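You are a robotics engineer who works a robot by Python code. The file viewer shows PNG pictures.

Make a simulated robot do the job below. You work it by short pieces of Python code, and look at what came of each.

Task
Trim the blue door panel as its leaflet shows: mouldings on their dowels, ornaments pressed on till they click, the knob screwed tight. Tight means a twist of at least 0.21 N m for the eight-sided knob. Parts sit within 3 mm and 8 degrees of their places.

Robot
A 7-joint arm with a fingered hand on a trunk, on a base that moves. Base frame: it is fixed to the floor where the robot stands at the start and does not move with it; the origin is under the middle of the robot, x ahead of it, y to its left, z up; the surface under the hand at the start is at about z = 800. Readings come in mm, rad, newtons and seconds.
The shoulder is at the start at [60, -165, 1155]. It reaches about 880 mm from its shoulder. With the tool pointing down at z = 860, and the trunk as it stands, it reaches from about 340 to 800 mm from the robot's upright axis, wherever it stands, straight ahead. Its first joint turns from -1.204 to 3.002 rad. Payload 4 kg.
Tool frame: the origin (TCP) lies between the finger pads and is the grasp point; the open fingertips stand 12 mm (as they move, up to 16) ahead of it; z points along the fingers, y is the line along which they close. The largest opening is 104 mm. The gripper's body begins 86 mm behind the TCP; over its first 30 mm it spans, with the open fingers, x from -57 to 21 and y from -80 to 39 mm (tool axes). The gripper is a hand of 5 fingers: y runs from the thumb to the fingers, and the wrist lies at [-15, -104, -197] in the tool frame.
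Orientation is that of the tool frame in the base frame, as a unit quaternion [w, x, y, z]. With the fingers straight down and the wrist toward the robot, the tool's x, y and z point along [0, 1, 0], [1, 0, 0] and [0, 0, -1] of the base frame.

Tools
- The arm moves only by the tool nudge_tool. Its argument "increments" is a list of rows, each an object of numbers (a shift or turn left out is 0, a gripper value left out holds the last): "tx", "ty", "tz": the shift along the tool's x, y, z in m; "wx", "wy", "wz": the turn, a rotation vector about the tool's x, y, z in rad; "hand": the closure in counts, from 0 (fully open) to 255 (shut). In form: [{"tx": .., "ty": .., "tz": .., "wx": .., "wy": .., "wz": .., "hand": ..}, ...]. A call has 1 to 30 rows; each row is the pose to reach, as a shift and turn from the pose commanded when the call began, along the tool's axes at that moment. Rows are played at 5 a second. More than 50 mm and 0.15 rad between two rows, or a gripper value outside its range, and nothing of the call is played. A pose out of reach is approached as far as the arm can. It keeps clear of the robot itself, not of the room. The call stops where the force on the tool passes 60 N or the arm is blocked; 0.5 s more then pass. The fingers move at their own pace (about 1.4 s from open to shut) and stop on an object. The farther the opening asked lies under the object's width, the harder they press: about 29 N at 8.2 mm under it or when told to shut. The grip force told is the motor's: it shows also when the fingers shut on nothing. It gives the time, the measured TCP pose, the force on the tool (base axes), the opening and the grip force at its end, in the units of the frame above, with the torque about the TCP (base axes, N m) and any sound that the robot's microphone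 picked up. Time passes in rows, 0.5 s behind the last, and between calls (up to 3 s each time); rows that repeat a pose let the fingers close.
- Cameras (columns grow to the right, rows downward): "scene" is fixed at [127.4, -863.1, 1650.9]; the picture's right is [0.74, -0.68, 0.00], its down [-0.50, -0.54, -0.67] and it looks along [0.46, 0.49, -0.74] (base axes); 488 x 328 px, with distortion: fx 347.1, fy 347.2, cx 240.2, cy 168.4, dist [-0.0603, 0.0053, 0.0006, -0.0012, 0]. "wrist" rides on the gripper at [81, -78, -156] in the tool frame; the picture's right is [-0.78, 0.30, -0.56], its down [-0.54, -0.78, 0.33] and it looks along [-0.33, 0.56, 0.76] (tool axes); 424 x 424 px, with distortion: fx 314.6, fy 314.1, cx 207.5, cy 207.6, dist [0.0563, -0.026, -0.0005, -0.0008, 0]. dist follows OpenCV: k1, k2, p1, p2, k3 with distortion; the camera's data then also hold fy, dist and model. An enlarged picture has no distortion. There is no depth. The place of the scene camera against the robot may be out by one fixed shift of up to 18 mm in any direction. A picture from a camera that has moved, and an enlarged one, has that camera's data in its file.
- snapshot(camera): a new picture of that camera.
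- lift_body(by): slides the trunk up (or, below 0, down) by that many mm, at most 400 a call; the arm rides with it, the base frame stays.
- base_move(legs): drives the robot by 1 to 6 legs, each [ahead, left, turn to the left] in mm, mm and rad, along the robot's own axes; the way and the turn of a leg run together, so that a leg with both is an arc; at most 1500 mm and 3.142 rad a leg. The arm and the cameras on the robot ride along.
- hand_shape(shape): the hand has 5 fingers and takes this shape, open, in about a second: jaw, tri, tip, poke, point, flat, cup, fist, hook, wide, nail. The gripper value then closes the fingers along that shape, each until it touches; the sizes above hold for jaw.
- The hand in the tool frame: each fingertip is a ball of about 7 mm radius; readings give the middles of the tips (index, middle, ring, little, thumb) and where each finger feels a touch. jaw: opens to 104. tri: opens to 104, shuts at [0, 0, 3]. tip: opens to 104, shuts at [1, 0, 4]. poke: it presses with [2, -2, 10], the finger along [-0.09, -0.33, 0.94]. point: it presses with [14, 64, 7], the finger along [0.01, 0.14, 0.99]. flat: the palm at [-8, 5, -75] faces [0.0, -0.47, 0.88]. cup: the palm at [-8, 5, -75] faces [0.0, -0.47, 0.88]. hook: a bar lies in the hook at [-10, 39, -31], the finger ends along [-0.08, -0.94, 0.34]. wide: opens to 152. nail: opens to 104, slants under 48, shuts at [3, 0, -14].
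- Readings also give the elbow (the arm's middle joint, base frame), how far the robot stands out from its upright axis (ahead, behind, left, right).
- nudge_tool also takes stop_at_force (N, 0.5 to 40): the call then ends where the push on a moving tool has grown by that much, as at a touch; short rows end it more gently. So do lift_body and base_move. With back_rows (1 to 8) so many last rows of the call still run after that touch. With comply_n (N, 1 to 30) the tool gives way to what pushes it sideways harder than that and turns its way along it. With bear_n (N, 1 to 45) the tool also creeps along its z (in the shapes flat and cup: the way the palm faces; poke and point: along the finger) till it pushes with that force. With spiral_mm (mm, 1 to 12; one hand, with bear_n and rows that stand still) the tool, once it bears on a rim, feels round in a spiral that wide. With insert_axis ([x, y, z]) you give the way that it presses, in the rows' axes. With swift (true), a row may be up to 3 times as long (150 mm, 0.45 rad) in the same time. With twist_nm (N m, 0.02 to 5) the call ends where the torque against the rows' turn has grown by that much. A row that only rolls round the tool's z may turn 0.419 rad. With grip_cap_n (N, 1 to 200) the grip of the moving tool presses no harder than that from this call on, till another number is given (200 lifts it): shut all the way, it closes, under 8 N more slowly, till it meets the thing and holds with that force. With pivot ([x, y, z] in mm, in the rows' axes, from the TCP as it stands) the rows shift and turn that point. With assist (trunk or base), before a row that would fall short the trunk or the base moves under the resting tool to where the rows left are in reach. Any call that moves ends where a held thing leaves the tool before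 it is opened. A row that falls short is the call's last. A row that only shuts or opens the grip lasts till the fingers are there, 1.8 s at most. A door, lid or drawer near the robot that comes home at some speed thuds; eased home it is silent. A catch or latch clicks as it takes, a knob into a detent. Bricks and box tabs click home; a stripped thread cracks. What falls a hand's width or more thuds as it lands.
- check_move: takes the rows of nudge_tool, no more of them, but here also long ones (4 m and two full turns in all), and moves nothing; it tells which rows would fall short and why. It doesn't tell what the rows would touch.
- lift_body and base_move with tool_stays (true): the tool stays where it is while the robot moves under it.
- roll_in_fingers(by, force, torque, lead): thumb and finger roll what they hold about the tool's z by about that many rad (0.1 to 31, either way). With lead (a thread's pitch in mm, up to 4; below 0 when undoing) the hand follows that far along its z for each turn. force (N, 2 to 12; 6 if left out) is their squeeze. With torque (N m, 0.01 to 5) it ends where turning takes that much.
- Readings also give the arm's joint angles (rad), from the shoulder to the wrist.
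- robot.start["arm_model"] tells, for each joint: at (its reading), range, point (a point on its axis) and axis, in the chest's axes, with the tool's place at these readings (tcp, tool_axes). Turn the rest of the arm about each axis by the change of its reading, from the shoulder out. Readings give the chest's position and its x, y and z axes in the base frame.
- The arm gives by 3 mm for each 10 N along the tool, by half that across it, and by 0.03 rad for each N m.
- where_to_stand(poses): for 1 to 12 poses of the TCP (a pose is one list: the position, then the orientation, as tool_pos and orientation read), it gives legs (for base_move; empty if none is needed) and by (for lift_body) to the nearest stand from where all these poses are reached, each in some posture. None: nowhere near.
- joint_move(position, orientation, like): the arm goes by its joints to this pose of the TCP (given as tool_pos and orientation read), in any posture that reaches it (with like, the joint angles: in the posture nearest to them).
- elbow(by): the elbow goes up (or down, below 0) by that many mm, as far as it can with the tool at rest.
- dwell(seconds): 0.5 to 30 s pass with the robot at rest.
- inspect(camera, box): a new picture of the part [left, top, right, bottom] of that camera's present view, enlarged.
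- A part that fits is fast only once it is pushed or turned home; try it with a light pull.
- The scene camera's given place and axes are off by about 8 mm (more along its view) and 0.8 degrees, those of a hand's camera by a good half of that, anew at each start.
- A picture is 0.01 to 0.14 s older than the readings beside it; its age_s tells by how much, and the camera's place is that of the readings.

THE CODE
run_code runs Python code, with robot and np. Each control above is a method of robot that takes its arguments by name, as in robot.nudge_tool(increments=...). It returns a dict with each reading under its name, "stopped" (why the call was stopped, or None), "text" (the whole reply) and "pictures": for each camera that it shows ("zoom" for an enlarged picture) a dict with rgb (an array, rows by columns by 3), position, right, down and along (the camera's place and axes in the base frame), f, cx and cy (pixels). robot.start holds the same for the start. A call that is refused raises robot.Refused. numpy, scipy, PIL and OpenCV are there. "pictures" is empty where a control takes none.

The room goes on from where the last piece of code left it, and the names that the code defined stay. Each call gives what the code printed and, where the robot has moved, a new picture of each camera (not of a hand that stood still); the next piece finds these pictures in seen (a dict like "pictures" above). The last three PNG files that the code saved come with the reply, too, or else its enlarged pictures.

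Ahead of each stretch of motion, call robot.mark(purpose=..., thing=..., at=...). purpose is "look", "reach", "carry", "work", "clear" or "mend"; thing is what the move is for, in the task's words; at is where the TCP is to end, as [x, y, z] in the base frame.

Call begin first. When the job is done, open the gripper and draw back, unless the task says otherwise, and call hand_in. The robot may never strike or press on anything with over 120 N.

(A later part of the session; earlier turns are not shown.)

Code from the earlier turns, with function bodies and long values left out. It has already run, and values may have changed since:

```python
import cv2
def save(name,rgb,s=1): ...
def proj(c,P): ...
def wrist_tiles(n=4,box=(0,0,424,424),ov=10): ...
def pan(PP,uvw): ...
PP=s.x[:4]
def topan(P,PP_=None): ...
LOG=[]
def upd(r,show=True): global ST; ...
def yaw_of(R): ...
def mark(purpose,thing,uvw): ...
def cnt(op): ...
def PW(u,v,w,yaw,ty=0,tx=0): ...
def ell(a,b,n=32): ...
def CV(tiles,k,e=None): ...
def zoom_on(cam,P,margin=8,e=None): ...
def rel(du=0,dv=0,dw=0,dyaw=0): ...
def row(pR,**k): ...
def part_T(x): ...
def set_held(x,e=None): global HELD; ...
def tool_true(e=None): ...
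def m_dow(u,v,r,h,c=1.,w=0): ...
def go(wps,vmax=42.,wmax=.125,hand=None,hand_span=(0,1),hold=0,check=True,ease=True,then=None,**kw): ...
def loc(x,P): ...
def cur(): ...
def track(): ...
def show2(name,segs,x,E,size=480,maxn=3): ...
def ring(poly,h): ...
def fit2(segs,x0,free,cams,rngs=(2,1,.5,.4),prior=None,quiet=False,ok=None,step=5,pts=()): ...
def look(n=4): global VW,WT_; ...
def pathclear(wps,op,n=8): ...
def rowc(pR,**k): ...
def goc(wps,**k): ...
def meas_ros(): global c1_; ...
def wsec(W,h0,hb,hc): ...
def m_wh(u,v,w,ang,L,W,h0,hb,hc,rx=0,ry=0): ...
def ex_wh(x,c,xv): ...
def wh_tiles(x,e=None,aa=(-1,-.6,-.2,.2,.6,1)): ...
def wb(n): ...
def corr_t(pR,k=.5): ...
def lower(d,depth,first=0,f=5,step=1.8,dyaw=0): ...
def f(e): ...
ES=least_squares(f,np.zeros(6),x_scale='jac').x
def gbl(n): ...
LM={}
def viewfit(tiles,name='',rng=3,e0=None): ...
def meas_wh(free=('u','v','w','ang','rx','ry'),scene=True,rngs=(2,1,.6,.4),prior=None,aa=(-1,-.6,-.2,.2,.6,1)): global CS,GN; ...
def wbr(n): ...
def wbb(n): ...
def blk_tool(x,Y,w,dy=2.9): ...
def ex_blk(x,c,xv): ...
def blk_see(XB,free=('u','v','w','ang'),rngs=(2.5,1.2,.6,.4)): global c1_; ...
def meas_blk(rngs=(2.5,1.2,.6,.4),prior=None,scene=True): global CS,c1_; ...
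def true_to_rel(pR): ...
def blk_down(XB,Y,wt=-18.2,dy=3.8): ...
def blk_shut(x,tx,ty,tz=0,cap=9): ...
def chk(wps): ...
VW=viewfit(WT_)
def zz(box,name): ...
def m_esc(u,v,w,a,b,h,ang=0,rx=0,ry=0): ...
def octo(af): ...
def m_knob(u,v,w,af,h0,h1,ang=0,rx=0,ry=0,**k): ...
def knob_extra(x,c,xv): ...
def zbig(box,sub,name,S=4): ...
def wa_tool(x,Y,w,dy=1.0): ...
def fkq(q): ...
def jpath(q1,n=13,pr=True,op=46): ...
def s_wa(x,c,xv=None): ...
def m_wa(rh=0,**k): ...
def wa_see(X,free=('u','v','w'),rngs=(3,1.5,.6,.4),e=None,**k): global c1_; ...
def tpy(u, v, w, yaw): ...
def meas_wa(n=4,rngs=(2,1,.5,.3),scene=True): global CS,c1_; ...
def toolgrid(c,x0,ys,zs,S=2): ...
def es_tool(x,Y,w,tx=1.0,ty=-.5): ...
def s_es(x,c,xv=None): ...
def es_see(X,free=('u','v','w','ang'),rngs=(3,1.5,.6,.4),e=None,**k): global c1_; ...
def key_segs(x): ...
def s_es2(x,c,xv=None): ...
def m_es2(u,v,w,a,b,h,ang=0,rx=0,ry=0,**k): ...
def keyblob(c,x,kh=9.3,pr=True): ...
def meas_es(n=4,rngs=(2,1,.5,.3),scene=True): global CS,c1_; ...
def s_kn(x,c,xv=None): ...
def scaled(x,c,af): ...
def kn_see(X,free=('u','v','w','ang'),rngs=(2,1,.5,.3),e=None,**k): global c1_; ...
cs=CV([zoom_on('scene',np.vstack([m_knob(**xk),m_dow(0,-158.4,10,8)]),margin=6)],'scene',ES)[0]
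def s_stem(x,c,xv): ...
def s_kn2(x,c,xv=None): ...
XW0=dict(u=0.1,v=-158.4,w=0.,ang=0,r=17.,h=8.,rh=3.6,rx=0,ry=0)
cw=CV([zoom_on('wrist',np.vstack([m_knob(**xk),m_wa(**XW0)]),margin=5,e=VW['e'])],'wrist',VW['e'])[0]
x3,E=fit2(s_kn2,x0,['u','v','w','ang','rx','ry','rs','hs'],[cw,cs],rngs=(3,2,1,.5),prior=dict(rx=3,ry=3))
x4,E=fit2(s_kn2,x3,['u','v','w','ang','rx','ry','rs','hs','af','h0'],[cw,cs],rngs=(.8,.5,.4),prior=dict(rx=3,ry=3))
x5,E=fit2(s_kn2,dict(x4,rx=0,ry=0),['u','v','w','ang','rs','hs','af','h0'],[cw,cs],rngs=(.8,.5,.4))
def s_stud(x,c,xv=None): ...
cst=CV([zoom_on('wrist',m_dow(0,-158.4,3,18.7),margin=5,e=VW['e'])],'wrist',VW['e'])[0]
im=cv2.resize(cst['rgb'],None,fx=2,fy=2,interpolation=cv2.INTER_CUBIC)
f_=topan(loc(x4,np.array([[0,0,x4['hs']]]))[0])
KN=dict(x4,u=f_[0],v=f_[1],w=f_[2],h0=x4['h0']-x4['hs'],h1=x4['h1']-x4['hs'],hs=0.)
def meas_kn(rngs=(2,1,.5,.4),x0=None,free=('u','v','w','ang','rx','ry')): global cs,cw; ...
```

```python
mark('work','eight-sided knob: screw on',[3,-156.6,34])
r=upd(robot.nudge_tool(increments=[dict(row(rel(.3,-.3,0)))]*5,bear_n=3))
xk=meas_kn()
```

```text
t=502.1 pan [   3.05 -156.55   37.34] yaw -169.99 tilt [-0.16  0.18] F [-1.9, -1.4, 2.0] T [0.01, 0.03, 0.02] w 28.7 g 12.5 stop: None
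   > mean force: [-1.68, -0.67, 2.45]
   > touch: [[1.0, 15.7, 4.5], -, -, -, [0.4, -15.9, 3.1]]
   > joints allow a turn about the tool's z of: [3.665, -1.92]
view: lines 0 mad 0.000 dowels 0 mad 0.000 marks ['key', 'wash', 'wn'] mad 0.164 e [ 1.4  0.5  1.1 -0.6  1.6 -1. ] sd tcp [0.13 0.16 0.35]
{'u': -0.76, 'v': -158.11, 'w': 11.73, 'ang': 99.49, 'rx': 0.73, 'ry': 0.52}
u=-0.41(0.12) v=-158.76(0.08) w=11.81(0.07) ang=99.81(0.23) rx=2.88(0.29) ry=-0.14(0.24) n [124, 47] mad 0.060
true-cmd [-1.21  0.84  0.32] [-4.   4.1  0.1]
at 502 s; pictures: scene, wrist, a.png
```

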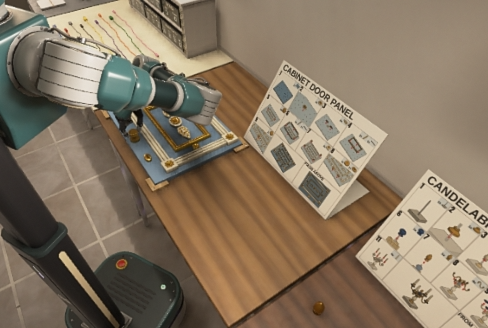

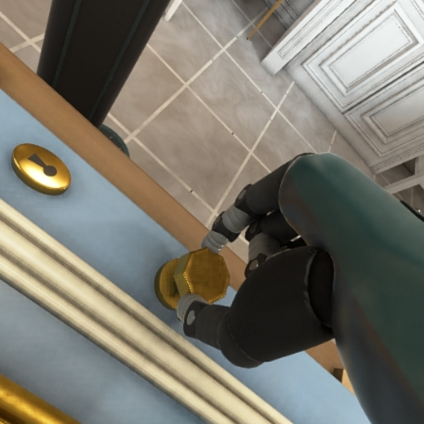

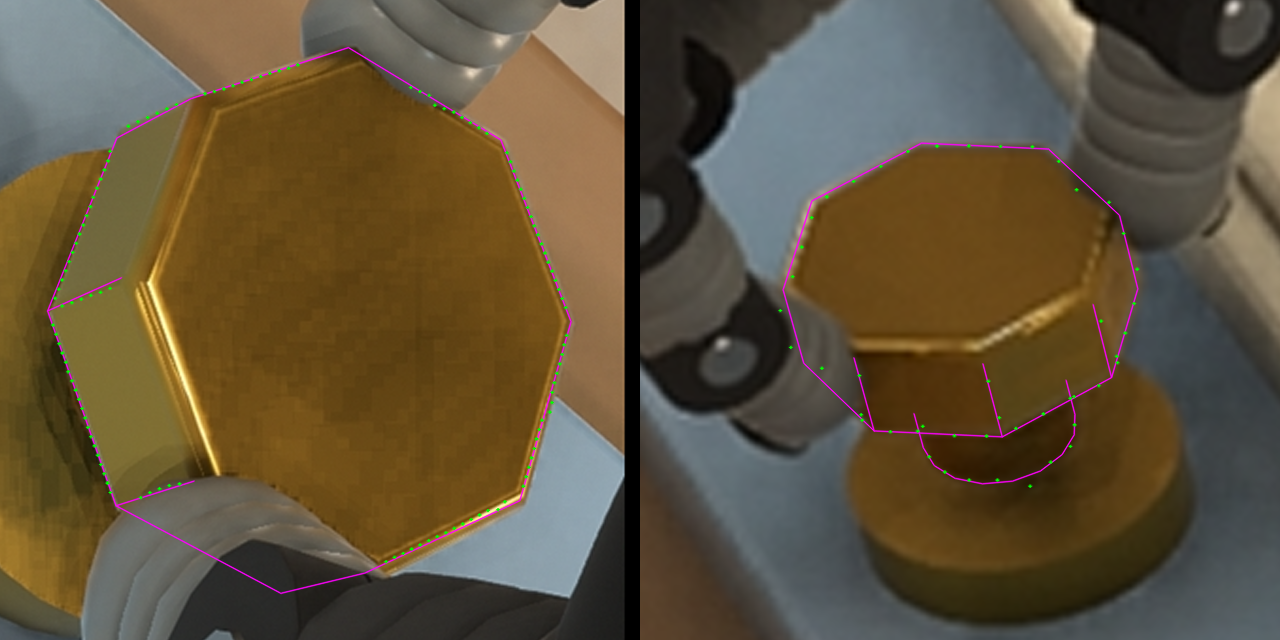

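```python
K0=dict(xk)
r=upd(robot.roll_in_fingers(by=6.28,force=6,torque=.15,lead=1.0));print(r['fingertips'])
print(r['text'])
cw=CV([zoom_on('wrist',np.vstack([m_knob(**xk),m_wa(**XW0)]),margin=5,e=VW['e'])],'wrist',VW['e'])[0]
cs=CV([zoom_on('scene',np.vstack([m_knob(**xk),m_wa(**XW0)]),margin=6)],'scene',ES)[0]
save('a.png',cv2.resize(cw['rgb'],None,fx=1.6,fy=1.6,interpolation=cv2.INTER_CUBIC));save('b.png',cv2.resize(cs['rgb'],None,fx=2.5,fy=2.5,interpolation=cv2.INTER_CUBIC))
```

```text
t=522.6 pan [   2.04 -156.19   35.6 ] yaw -170.09 tilt [-0.01  0.31] F [0.2, 0.8, 0.7] T [0.01, -0.03, 0.0] w 31.8 g 0.1 stop: None
   > fingers rolled: 6.318
   > strokes: 10
[[10.1, 22.7, 4.1], [-7.9, -2.5, -51.1], [-24.9, -5.1, -59.3], [-37.4, -7.3, -65.0], [-9.0, -23.9, 2.9]]
clock: 522.6
tool_pos: [459.8, 5.5, 853.0]
orientation: [0.001, 0.715, -0.699, -0.002]
wrist_force: [0.2, 0.8, 0.7]
torque: [0.01, -0.03, 0.0]
width: 31.8
gripper_force: 0.1
shape: tip
fingertips: [[10.1, 22.7, 4.1], [-7.9, -2.5, -51.1], [-24.9, -5.1, -59.3], [-37.4, -7.3, -65.0], [-9.0, -23.9, 2.9]]
joint angles: [0.88, 0.284, -1.429, 1.452, 1.569, -1.501, -1.714]
elbow: [528.4, -294.7, 1111.3]
trunk travel left (down, up): [-813.0, 97.0]
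robot x, y, heading: [150.6, -173.3, 0.353]
stands out: [522.0, 240.0, 240.0, 311.0]
chest position: [152.5, -176.1, 1317.5]
chest axes: [[0.938, 0.3468, -0.0025], [-0.3468, 0.938, 0.0013], [0.0028, -0.0004, 1.0]]
fingers rolled: 6.318
strokes: 10
at 523 s; pictures: scene, wrist, a.png, b.png
```

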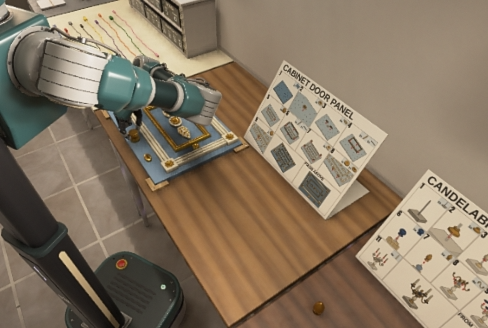

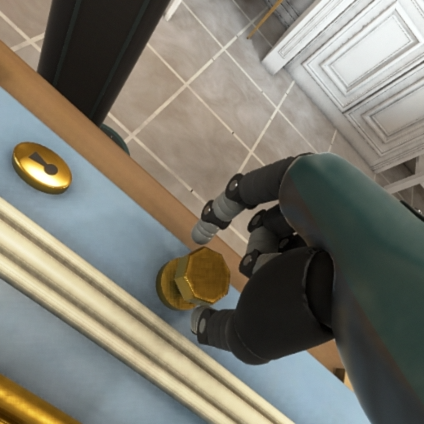

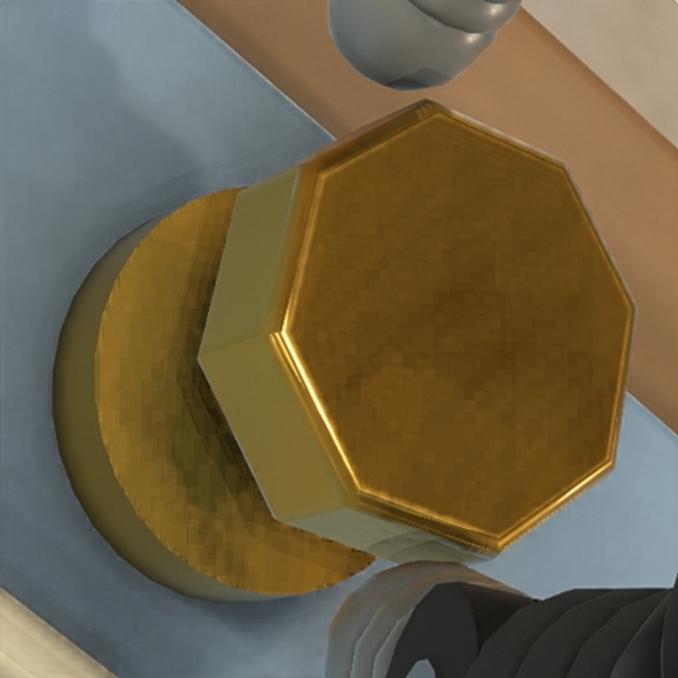

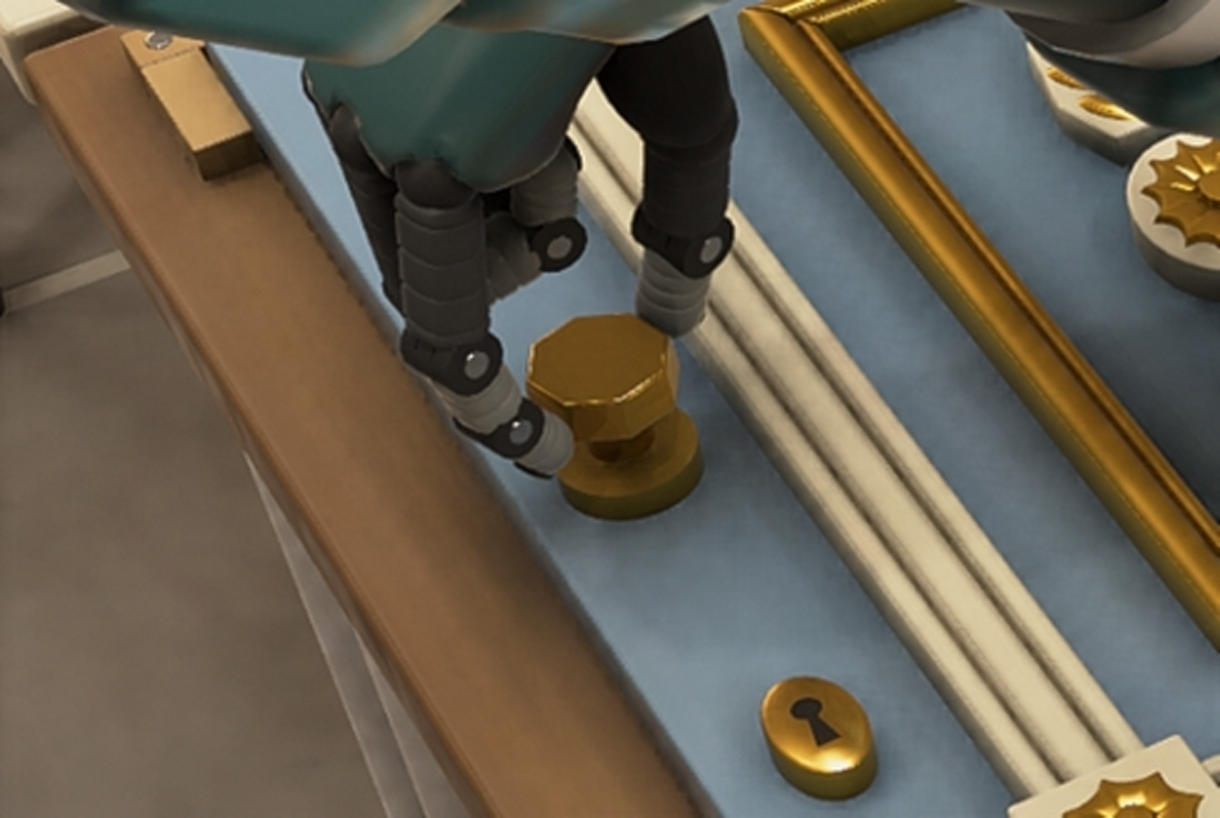

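```python
def kn_free(x0,angs=(0,15,30),free=('u','v','w','ang')):
    global cw,cs,VW
    VW=viewfit(wrist_tiles(4))
    cw=CV([zoom_on('wrist',np.vstack([m_knob(**x0),m_wa(**XW0)]),margin=5,e=VW['e'])],'wrist',VW['e'])[0]
    cs=CV([zoom_on('scene',np.vstack([m_knob(**x0),m_wa(**XW0)]),margin=6)],'scene',ES)[0]
    B=[]
    for a in angs:
        x,E=fit2(s_kn2,dict(x0,ang=a),list(free),[cw,cs],rngs=(3,2,1,.5,.4),quiet=True)
        r_=[]
        for c,I,Q,pm,xv in E:
            Sg=s_kn2(x,c,xv);a_=proj(c,Sg[I,0]);d=proj(c,Sg[I,1])-a_;d/=np.linalg.norm(d,axis=1)[:,None];q=Q-a_;r_+=list(np.abs(q[:,0]*d[:,1]-q[:,1]*d[:,0])/pm)
        B.append(((np.array(r_)<.15).sum(),x))
    x=max(B,key=lambda b:b[0])[1]
    x,E=fit2(s_kn2,x,list(free),[cw,cs],rngs=(.5,.4));show2('a.png',s_kn2,x,E,size=640,maxn=2);return x
K1=kn_free(dict(K0,u=.1,v=-158.4,rx=0,ry=0,w=11))
K1b,E=fit2(s_kn2,K1,['u','v','w','ang','rx','ry'],[cw,cs],rngs=(.5,.4))
K1c,E=fit2(s_kn2,K1,['u','v','w','ang','af','h0','h1','rs'],[cw,cs],rngs=(.5,.4));show2('b.png',s_kn2,K1c,E,size=640,maxn=2)
a3,E3=fit2(s_wa,XW0,['u','v','w'],[cw,cs],rngs=(1,.5))
```

```text
view: lines 0 mad 0.000 dowels 0 mad 0.000 marks ['key', 'wash', 'wn'] mad 0.142 e [ 0.8  0.   1.1  0.5  0.7 -2.5] sd tcp [0.13 0.16 0.35]
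u=0.43(0.05) v=-158.67(0.05) w=9.96(0.09) ang=18.44(0.18) n [143, 43] mad 0.099
u=-0.61(0.14) v=-158.95(0.10) w=10.32(0.07) ang=17.85(0.21) rx=-0.31(0.31) ry=2.84(0.33) n [137, 45] mad 0.076
u=0.41(0.04) v=-158.64(0.04) w=10.74(0.25) ang=18.20(0.17) af=30.68(0.08) h0=13.94(0.26) h1=25.67(0.26) rs=7.81(0.15) n [138, 47] mad 0.068
u=-0.14(0.03) v=-158.35(0.03) w=-0.16(0.06) n [150, 38] mad 0.033
at 523 s; pictures: a.png, b.png
```

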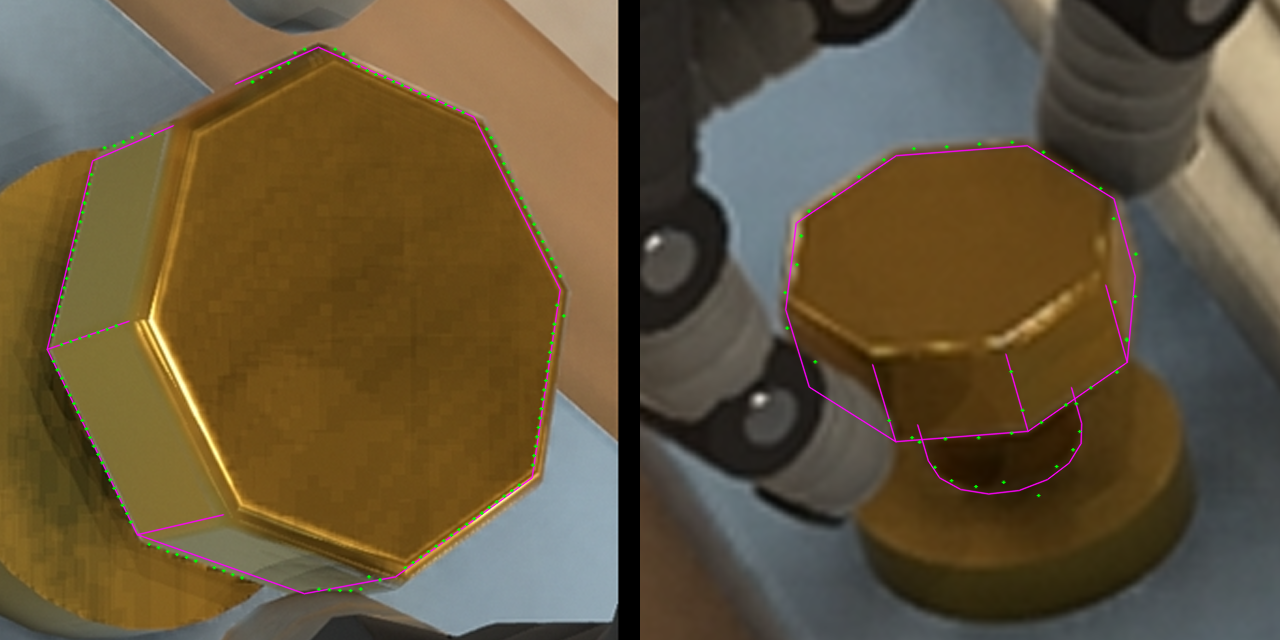

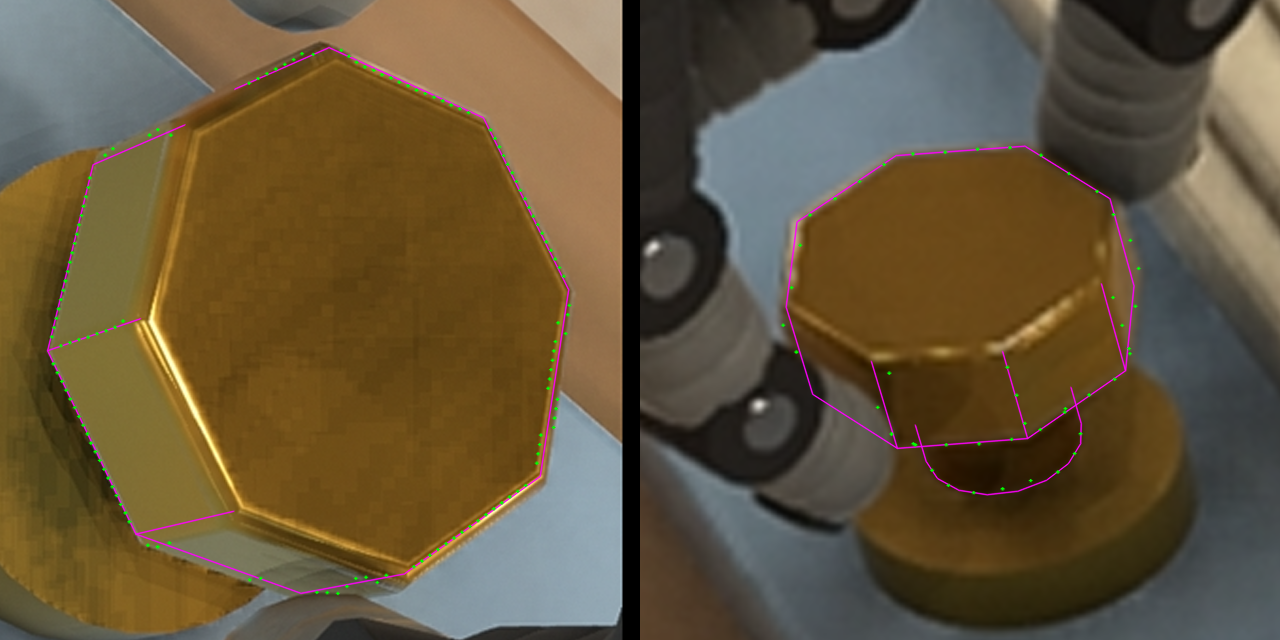

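```python
r=upd(robot.roll_in_fingers(by=18,force=7,torque=.12,lead=1.3));print(r['fingertips'])
K2=kn_free(dict(K1,w=8.3))
K2b,E=fit2(s_kn2,K2,['u','v','w','ang','rx','ry'],[cw,cs],rngs=(.5,.4));track()
save('b.png',cv2.resize(cs['rgb'],None,fx=2.5,fy=2.5,interpolation=cv2.INTER_CUBIC))
```

```text
t=580.4 pan [   2.52 -156.94   31.03] yaw -170.01 tilt [-0.1   0.31] F [-0.6, 0.1, -0.3] T [-0.01, 0.02, 0.0] w 33.5 g 0.0 stop: None
   > mean force: [2.03, 0.14, 0.22]
   > fingers rolled: 17.959
   > strokes: 28
[[5.0, 26.3, 4.1], [-7.9, -2.5, -51.1], [-25.1, -5.5, -58.5], [-36.2, -6.9, -64.6], [-5.7, -24.3, 4.7]]
view: lines 0 mad 0.000 dowels 0 mad 0.000 marks ['key', 'wash', 'wn'] mad 0.173 e [ 1.3  0.5  0.9 -0.4  1.3 -1.9] sd tcp [0.13 0.16 0.36]
u=0.75(0.04) v=-158.50(0.05) w=8.03(0.08) ang=-10.93(0.23) n [154, 38] mad 0.052
u=-0.05(0.12) v=-158.75(0.09) w=7.70(0.06) ang=-11.24(0.24) rx=-0.43(0.28) ry=1.81(0.30) n [155, 38] mad 0.061
true-cmd [-1.17  0.15 -1.15] [-5.9  3.7  0.7]
at 580 s; pictures: scene, wrist, a.png, b.png
```

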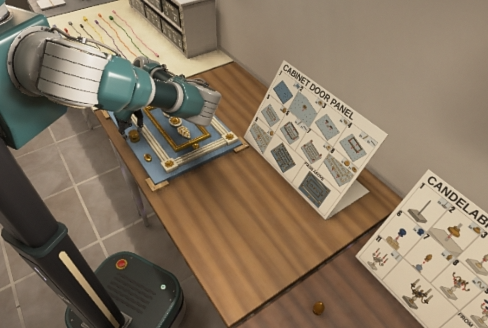

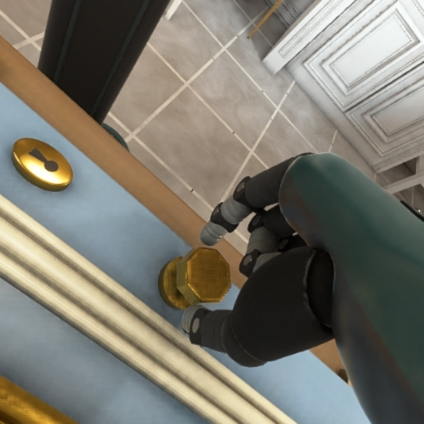

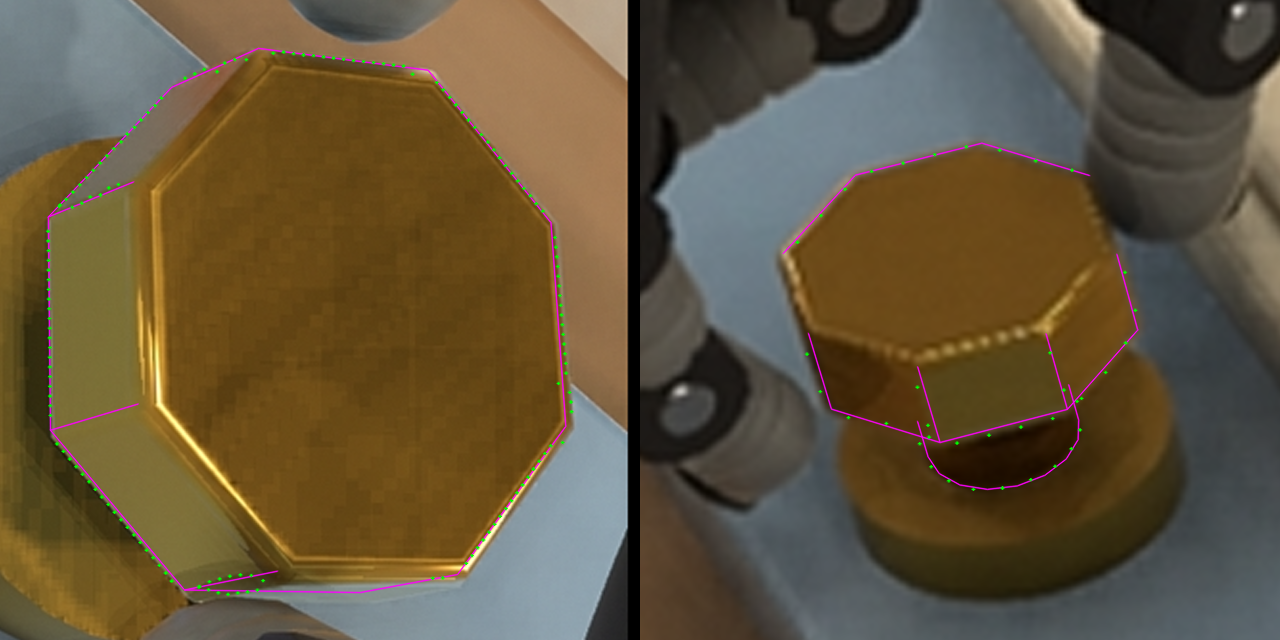

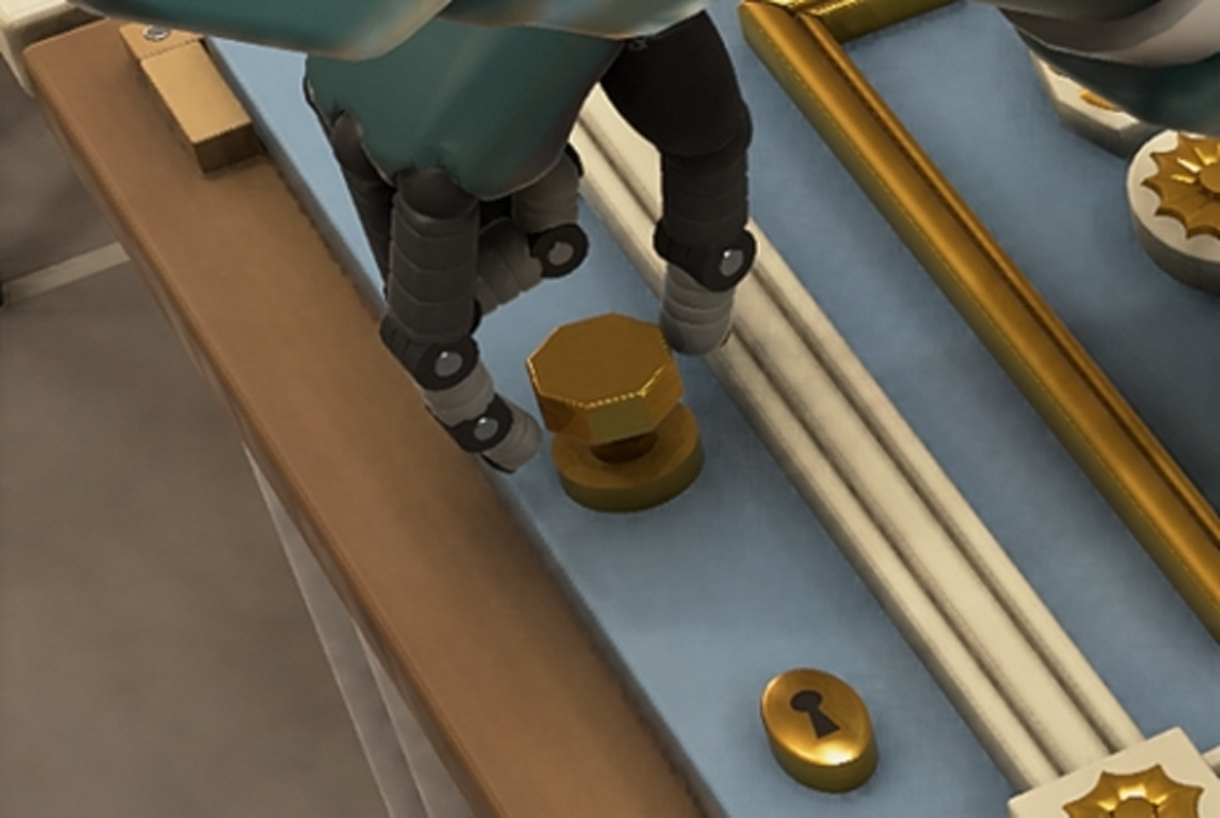

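```python
p,R=tool_true(VW['e']);print(topan(p).round(2),'knob in tool',(R.T@(pan(PP,[0.3,-158.5,28.2])-p)).round(2))
tt=topan(p);dy=213.8-190.
du,dv,dw=0.25-tt[0],-158.45-tt[1],32.0-tt[2];print(du,dv,dw)
mark('work','eight-sided knob: screw tight',[0,-158.4,32])
rows=[dict(hand=cnt(42))]+[dict(row(rel(du*s,dv*s,dw*s,dy*s)),hand=cnt(42)) for s in (.2,.5,.8,1,1,1)]
print(robot.check_move(increments=rows)['text'].split('\n')[0])
r=upd(robot.nudge_tool(increments=rows,stop_at_force=4));print(r['fingertips'])
K3=kn_free(dict(K2),angs=(K2['ang'],));track()
p,R=tool_true(VW['e']);print(topan(p).round(2),'knob in tool',(R.T@(pan(PP,[0.3,-158.5,28.2])-p)).round(2))
```

```text
[   0.82 -157.8    31.06] knob in tool [-0.62  0.58  2.86]
-0.5707191781112344 -0.6503115727667534 0.9414573695265744
every row is in reach
t=582.1 pan [   0.83 -156.86   31.88] yaw -146.06 tilt [0.07 0.22] F [0.4, 0.3, 0.2] T [0.02, -0.02, 0.0] w 42.2 g 0.1 stop: None
   > mean force: [0.49, 0.21, -0.03]
   > joints allow a turn about the tool's z of: [4.189, -1.571]
[[0.2, 28.1, 4.8], [-8.7, -4.0, -47.1], [-25.6, -6.9, -55.5], [-37.0, -8.6, -62.0], [-0.3, -28.6, 3.3]]
view: lines 0 mad 0.000 dowels 0 mad 0.000 marks ['bNR', 'gn', 'key', 'wash', 'wn'] mad 0.114 e [ 1.2  0.6  0.6 -1.4  1.1 -2.6] sd tcp [0.12 0.09 0.22]
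u=0.39(0.03) v=-158.48(0.04) w=7.89(0.06) ang=-10.51(0.20) n [158, 37] mad 0.096
true-cmd [-2.    1.04 -1.03] [-3.4  2.7  3.5]
[  -0.61 -157.91   31.99] knob in tool [0.43 0.99 3.8 ]
at 582 s; pictures: scene, wrist, a.png
```

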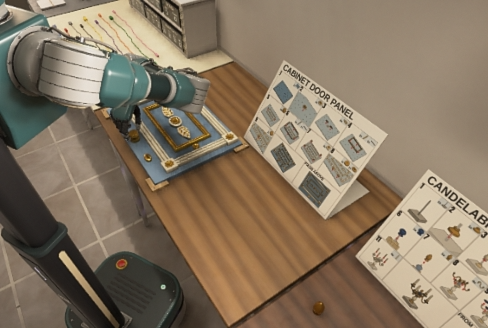

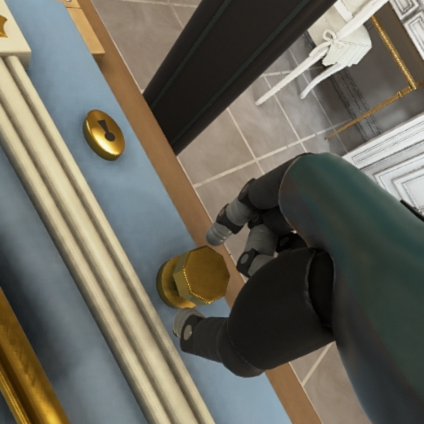

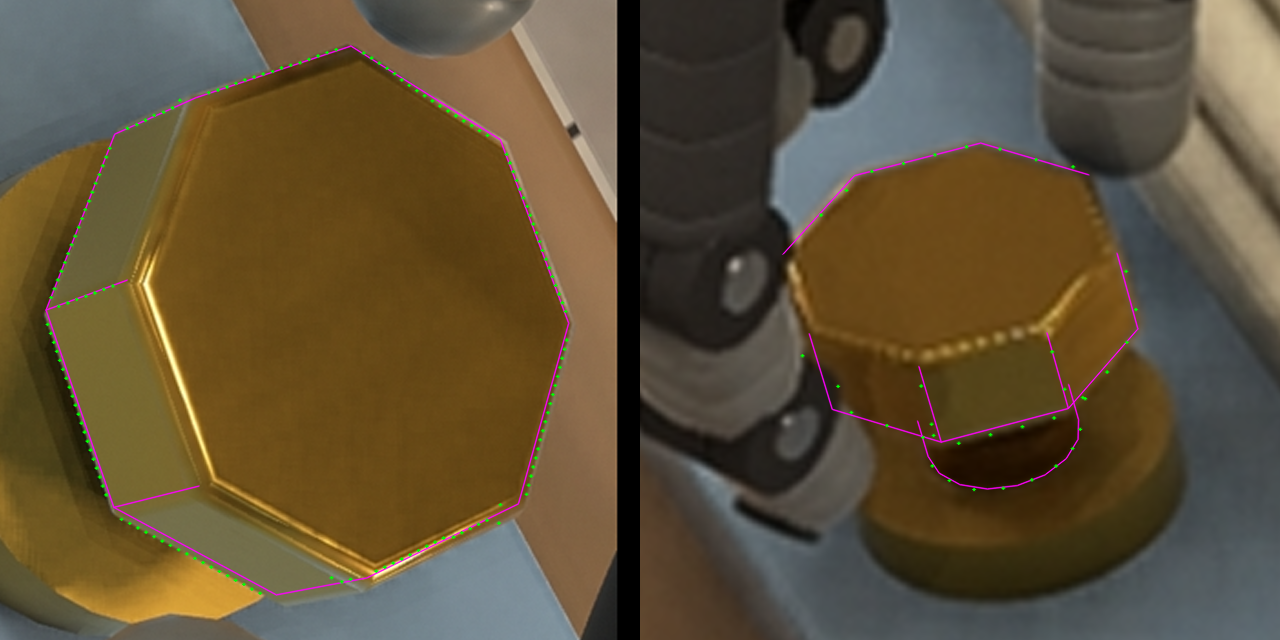

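```python
d=dict(ty=.0008)
r=upd(robot.nudge_tool(increments=[dict(d),dict(d,hand=255.),dict(d,hand=255.),dict(d,hand=255.)],grip_cap_n=26));print(r['fingertips'])
rows=[dict(wz=.05*k) for k in range(1,17)]
r=upd(robot.nudge_tool(increments=rows,twist_nm=.14));print(r['fingertips'])
K4=kn_free(dict(K3),angs=(K3['ang']+yaw_of(cur()[1])+146.06+3,));track()
```

```text
t=584.1 pan [   0.7  -158.21   32.14] yaw -146.25 tilt [0.08 0.21] F [-0.4, 2.0, 0.0] T [0.02, 0.05, -0.12] w 25.3 g 26.2 stop: None
   > mean force: [-0.21, 0.81, -0.25]
   > touch: [[1.2, 16.2, 3.9], -, -, -, [1.1, -17.1, 2.0]]
   > joints allow a turn about the tool's z of: [4.189, -1.571]
[[1.8, 18.5, 4.1], [-9.4, -2.7, -56.0], [-24.2, -6.8, -63.0], [-35.5, -7.3, -68.0], [0.0, -21.1, 1.8]]
t=585.9 pan [   1.63 -157.42   32.57] yaw -159.74 tilt [0.18 0.26] F [-0.6, 0.0, 0.2] T [-0.02, 0.01, 0.21] w 24.2 g 26.1 stop: stopped in row 6: the torque grew by the amount asked; the commanded pose is now the measured one
   > touch: [[1.1, 15.6, 3.4], -, -, -, [-3.1, -17.0, 2.5]]
   > joints allow a turn about the tool's z of: [3.84, -1.92]
   > stopped in row 6: the torque grew by the amount asked; the commanded pose is now the measured one
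[[3.2, 19.3, 3.7], [-8.6, -3.1, -59.4], [-25.0, -4.5, -66.1], [-37.3, -5.7, -69.9], [-3.7, -21.7, 1.9]]
view: lines 0 mad 0.000 dowels 0 mad 0.000 marks ['key', 'wash', 'wn'] mad 0.121 e [ 1.2  0.5  0.8 -0.6  1.2 -1.7] sd tcp [0.12 0.18 0.35]
u=0.66(0.04) v=-158.56(0.05) w=7.99(0.08) ang=-11.18(0.23) n [126, 34] mad 0.081
true-cmd [-1.52  0.9  -1.2 ] [-3.  -0.2  8.8]
at 586 s; pictures: scene, wrist, a.png
```

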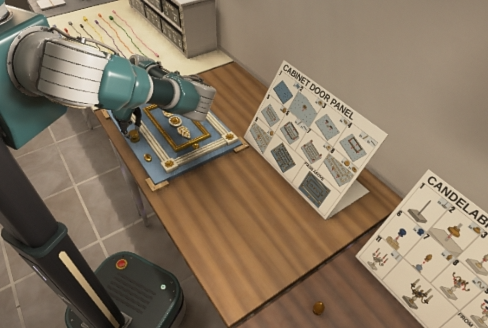

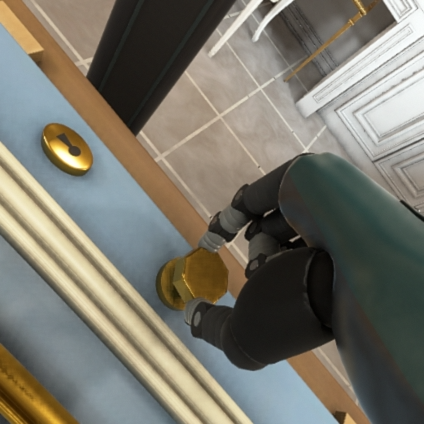

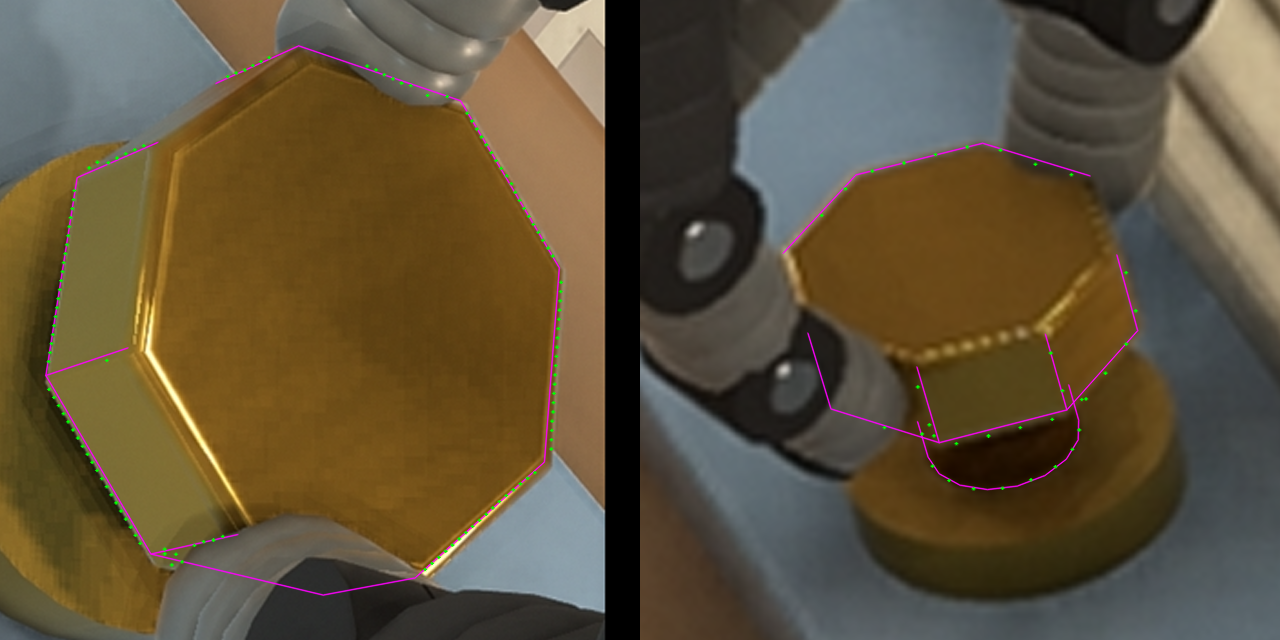

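```python
r=upd(robot.nudge_tool(increments=[dict(wz=.025),dict(wz=.05),dict(wz=.075),dict(wz=.075),dict(wz=.075)],twist_nm=.15));print(r['fingertips'])
Tz=[r['torque'][2]]
for _ in range(3):
    r=upd(robot.dwell(seconds=.5),show=False);Tz.append(r['torque'][2])
print(Tz,np.mean(Tz),r['text'])
K5=kn_free(dict(K4),angs=(K4['ang']-2,));track()
```

```text
t=587.1 pan [   1.11 -157.8    34.08] yaw -162.76 tilt [0.36 0.24] F [-0.5, 0.0, 0.1] T [-0.01, -0.02, 0.36] w 23.6 g 26.0 stop: stopped in row 4: the torque grew by the amount asked; the commanded pose is now the measured one
   > touch: [[1.2, 15.2, 3.6], -, -, -, [-2.1, -17.2, 1.6]]
   > joints allow a turn about the tool's z of: [3.84, -1.92]
   > stopped in row 4: the torque grew by the amount asked; the commanded pose is now the measured one
[[1.9, 18.9, 4.2], [-8.6, -3.1, -59.4], [-25.0, -4.5, -66.1], [-37.3, -5.7, -69.9], [-3.3, -21.7, 2.0]]
[0.36, 0.46, 0.45, 0.45] 0.43 clock: 588.6
tool_pos: [458.6, 6.3, 851.8]
orientation: [0.004, 0.758, -0.652, 0.001]
wrist_force: [1.0, 2.7, 0.4]
mean force: [0.43, 2.44, 1.07]
torque: [0.0, -0.02, 0.45]
width: 23.0
gripper_force: 25.7
shape: tip
fingertips: [[-0.1, 18.8, 4.1], [-8.6, -3.1, -59.4], [-25.0, -4.5, -66.1], [-37.3, -5.7, -69.9], [-1.0, -22.3, 3.1]]
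touch: [[0.3, 15.3, 3.9], -, -, -, [0.0, -17.0, 2.6]]
joint angles: [0.887, 0.239, -1.442, 1.41, 1.553, -1.573, -1.808]
elbow: [527.6, -275.2, 1108.1]
trunk travel left (down, up): [-813.0, 97.0]
robot x, y, heading: [150.6, -173.3, 0.353]
stands out: [522.0, 240.0, 240.0, 295.0]
chest position: [153.0, -175.2, 1317.5]
chest axes: [[0.9379, 0.3469, -0.0027], [-0.3469, 0.9379, 0.0008], [0.0028, 0.0002, 1.0]]
view: lines 0 mad 0.000 dowels 0 mad 0.000 marks ['key', 'wash', 'wn'] mad 0.139 e [ 0.1  0.4  1.5 -0.2  0.  -2.4] sd tcp [0.13 0.17 0.35]
u=0.48(0.04) v=-158.72(0.04) w=7.87(0.07) ang=-19.74(0.23) n [121, 39] mad 0.119
true-cmd [-1.4   1.08 -0.36] [-2.1  4.2 10.7]
at 589 s; pictures: scene, wrist, a.png
```

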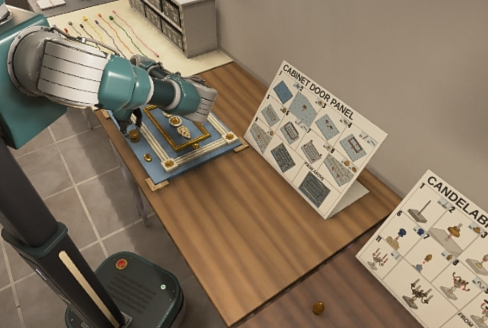

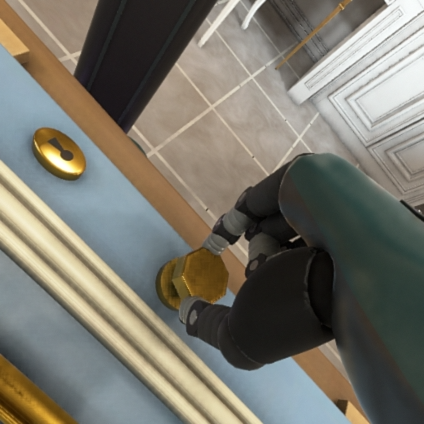

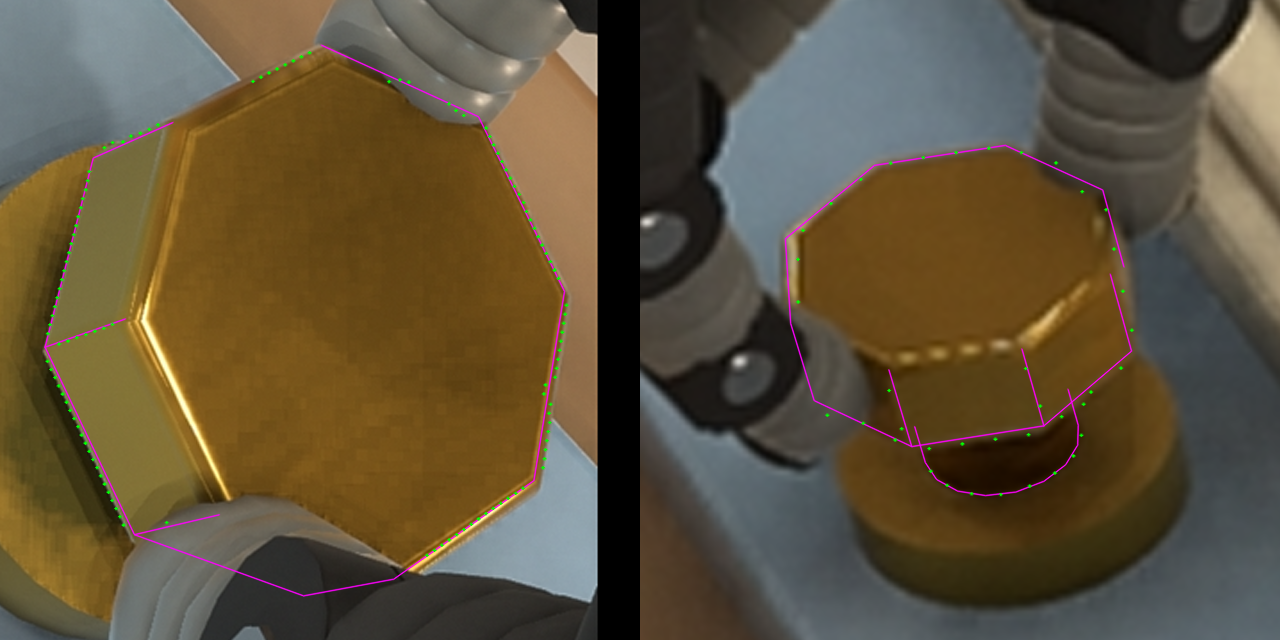

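```python
print([(L['clock'],l) for L in LOG for l in L['text'].split('\n') if l.startswith('heard') and L['clock']>470])
mark('clear','eight-sided knob',[0,-158.4,120])
r=upd(robot.nudge_tool(increments=[dict(hand=cnt(52))],grip_cap_n=26));print(r['fingertips'])
K6=kn_free(dict(K5),angs=(K5['ang'],))
save('b.png',cv2.resize(cs['rgb'],None,fx=2.5,fy=2.5,interpolation=cv2.INTER_CUBIC))
```

```text
[(473.4, 'heard: snap')]
t=590.3 pan [   1.85 -157.81   33.42] yaw -163.42 tilt [0.37 0.28] F [-0.5, 0.6, 0.4] T [0.02, -0.02, -0.01] w 52.2 g 0.1 stop: None
   > mean force: [0.01, 0.83, 0.49]
   > joints allow a turn about the tool's z of: [3.84, -1.92]
[[0.4, 32.5, 4.2], [-9.0, -3.7, -46.8], [-24.9, -7.3, -56.7], [-35.8, -9.3, -63.2], [0.3, -33.8, 3.2]]
view: lines 0 mad 0.000 dowels 0 mad 0.000 marks ['key', 'wash', 'wn'] mad 0.141 e [ 0.4  0.5  1.6 -0.4  0.5 -2.4] sd tcp [0.13 0.17 0.34]
u=0.36(0.04) v=-158.56(0.04) w=7.66(0.07) ang=-19.31(0.18) n [153, 42] mad 0.107
at 590 s; pictures: scene, wrist, a.png, b.png
```

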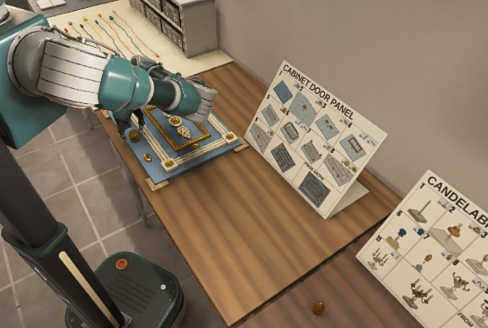

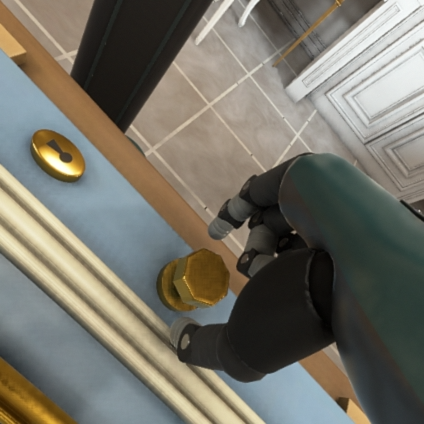

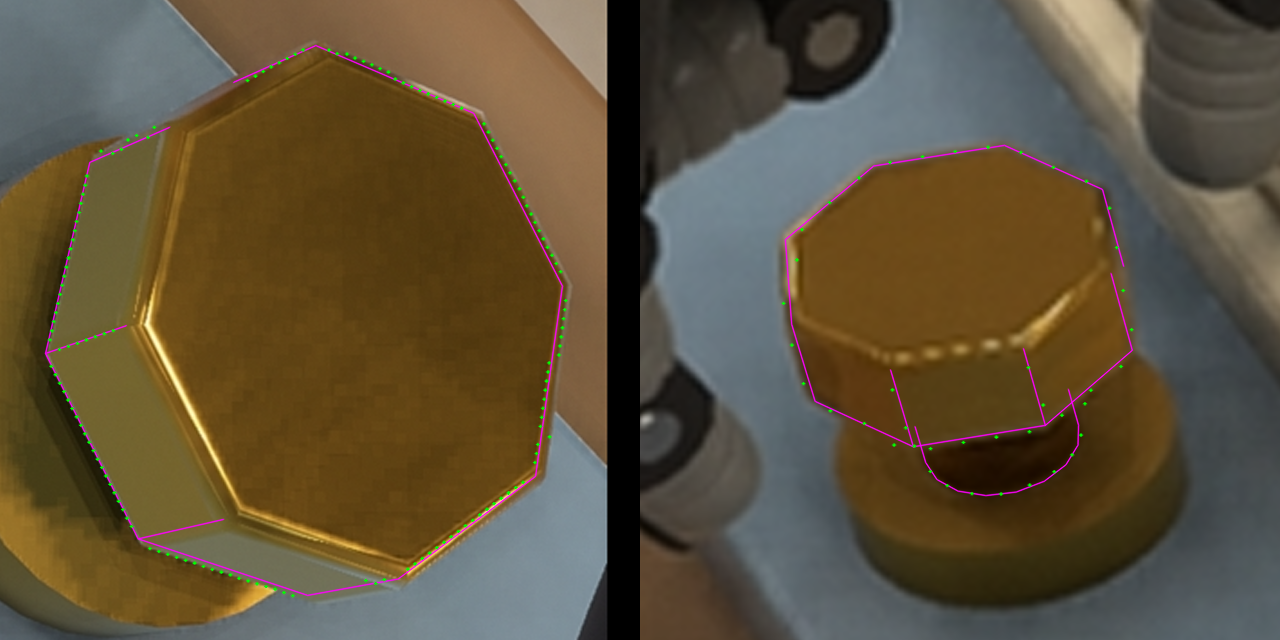

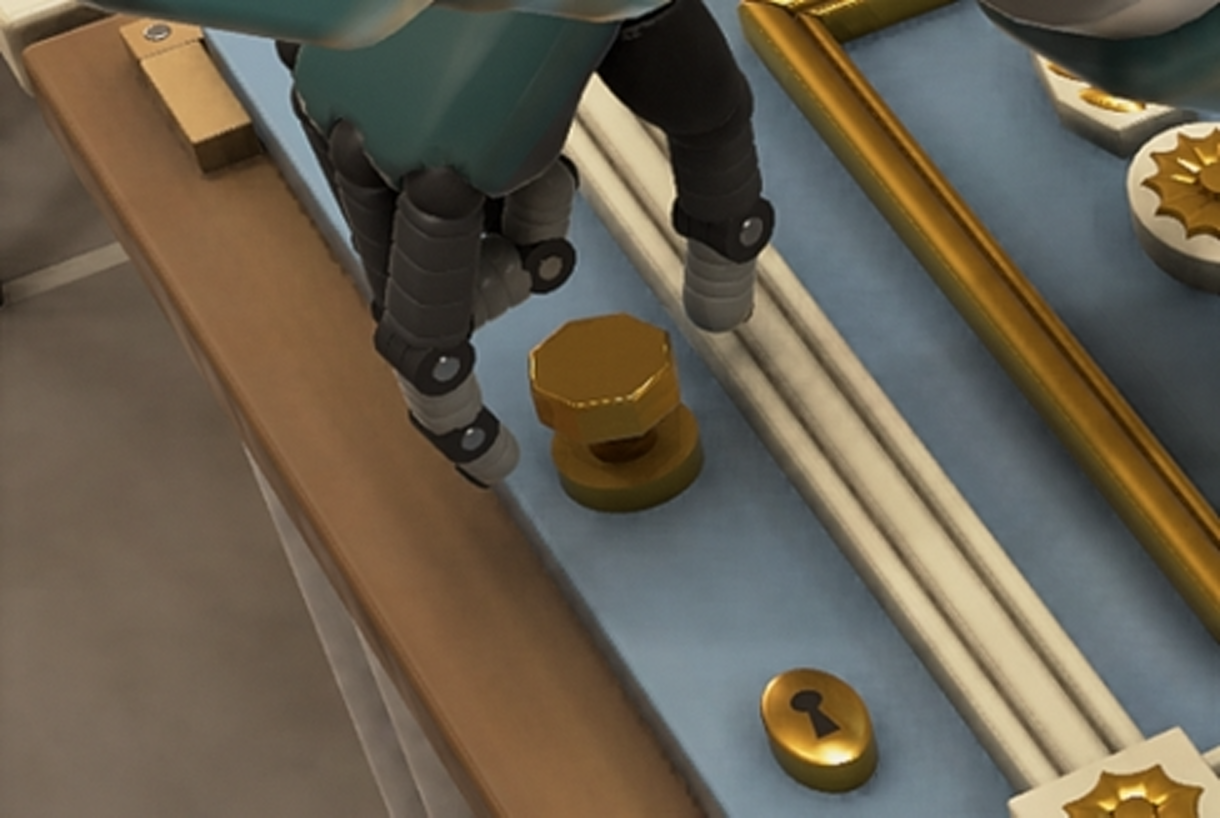

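```python
W_=[rel(0,0,35),PW(60,-145,110,185),PW(260,-90,145,140),PW(420,-50,150,100)]
go(W_,check='only');pathclear(W_,104)
mark('clear','trimmed door panel',[420,-50,150])
r=go(W_,hand=0.,hand_span=(.2,.8),hold=1)
z=robot.inspect(camera='scene',box=[100,80,255,190])['pictures']['zoom'];save('a.png',cv2.resize(z['rgb'],None,fx=2.4,fy=2.4,interpolation=cv2.INTER_CUBIC))
```

```text
17 every row is in reach
[array([302., 713., 452.]), array([307., 658., 433.]), array([259., 476., 391.]), array([256., 346., 391.])]
t=594.8 pan [421.57 -49.77 151.26] yaw 99.97 tilt [-0.19  0.01] F [-0.5, -0.3, 0.0] T [-0.01, 0.01, 0.04] w 98.6 g 0.0 stop: None
   > joints allow a turn about the tool's z of: [1.396, -2.618]
at 595 s; pictures: scene, wrist, a.png
```

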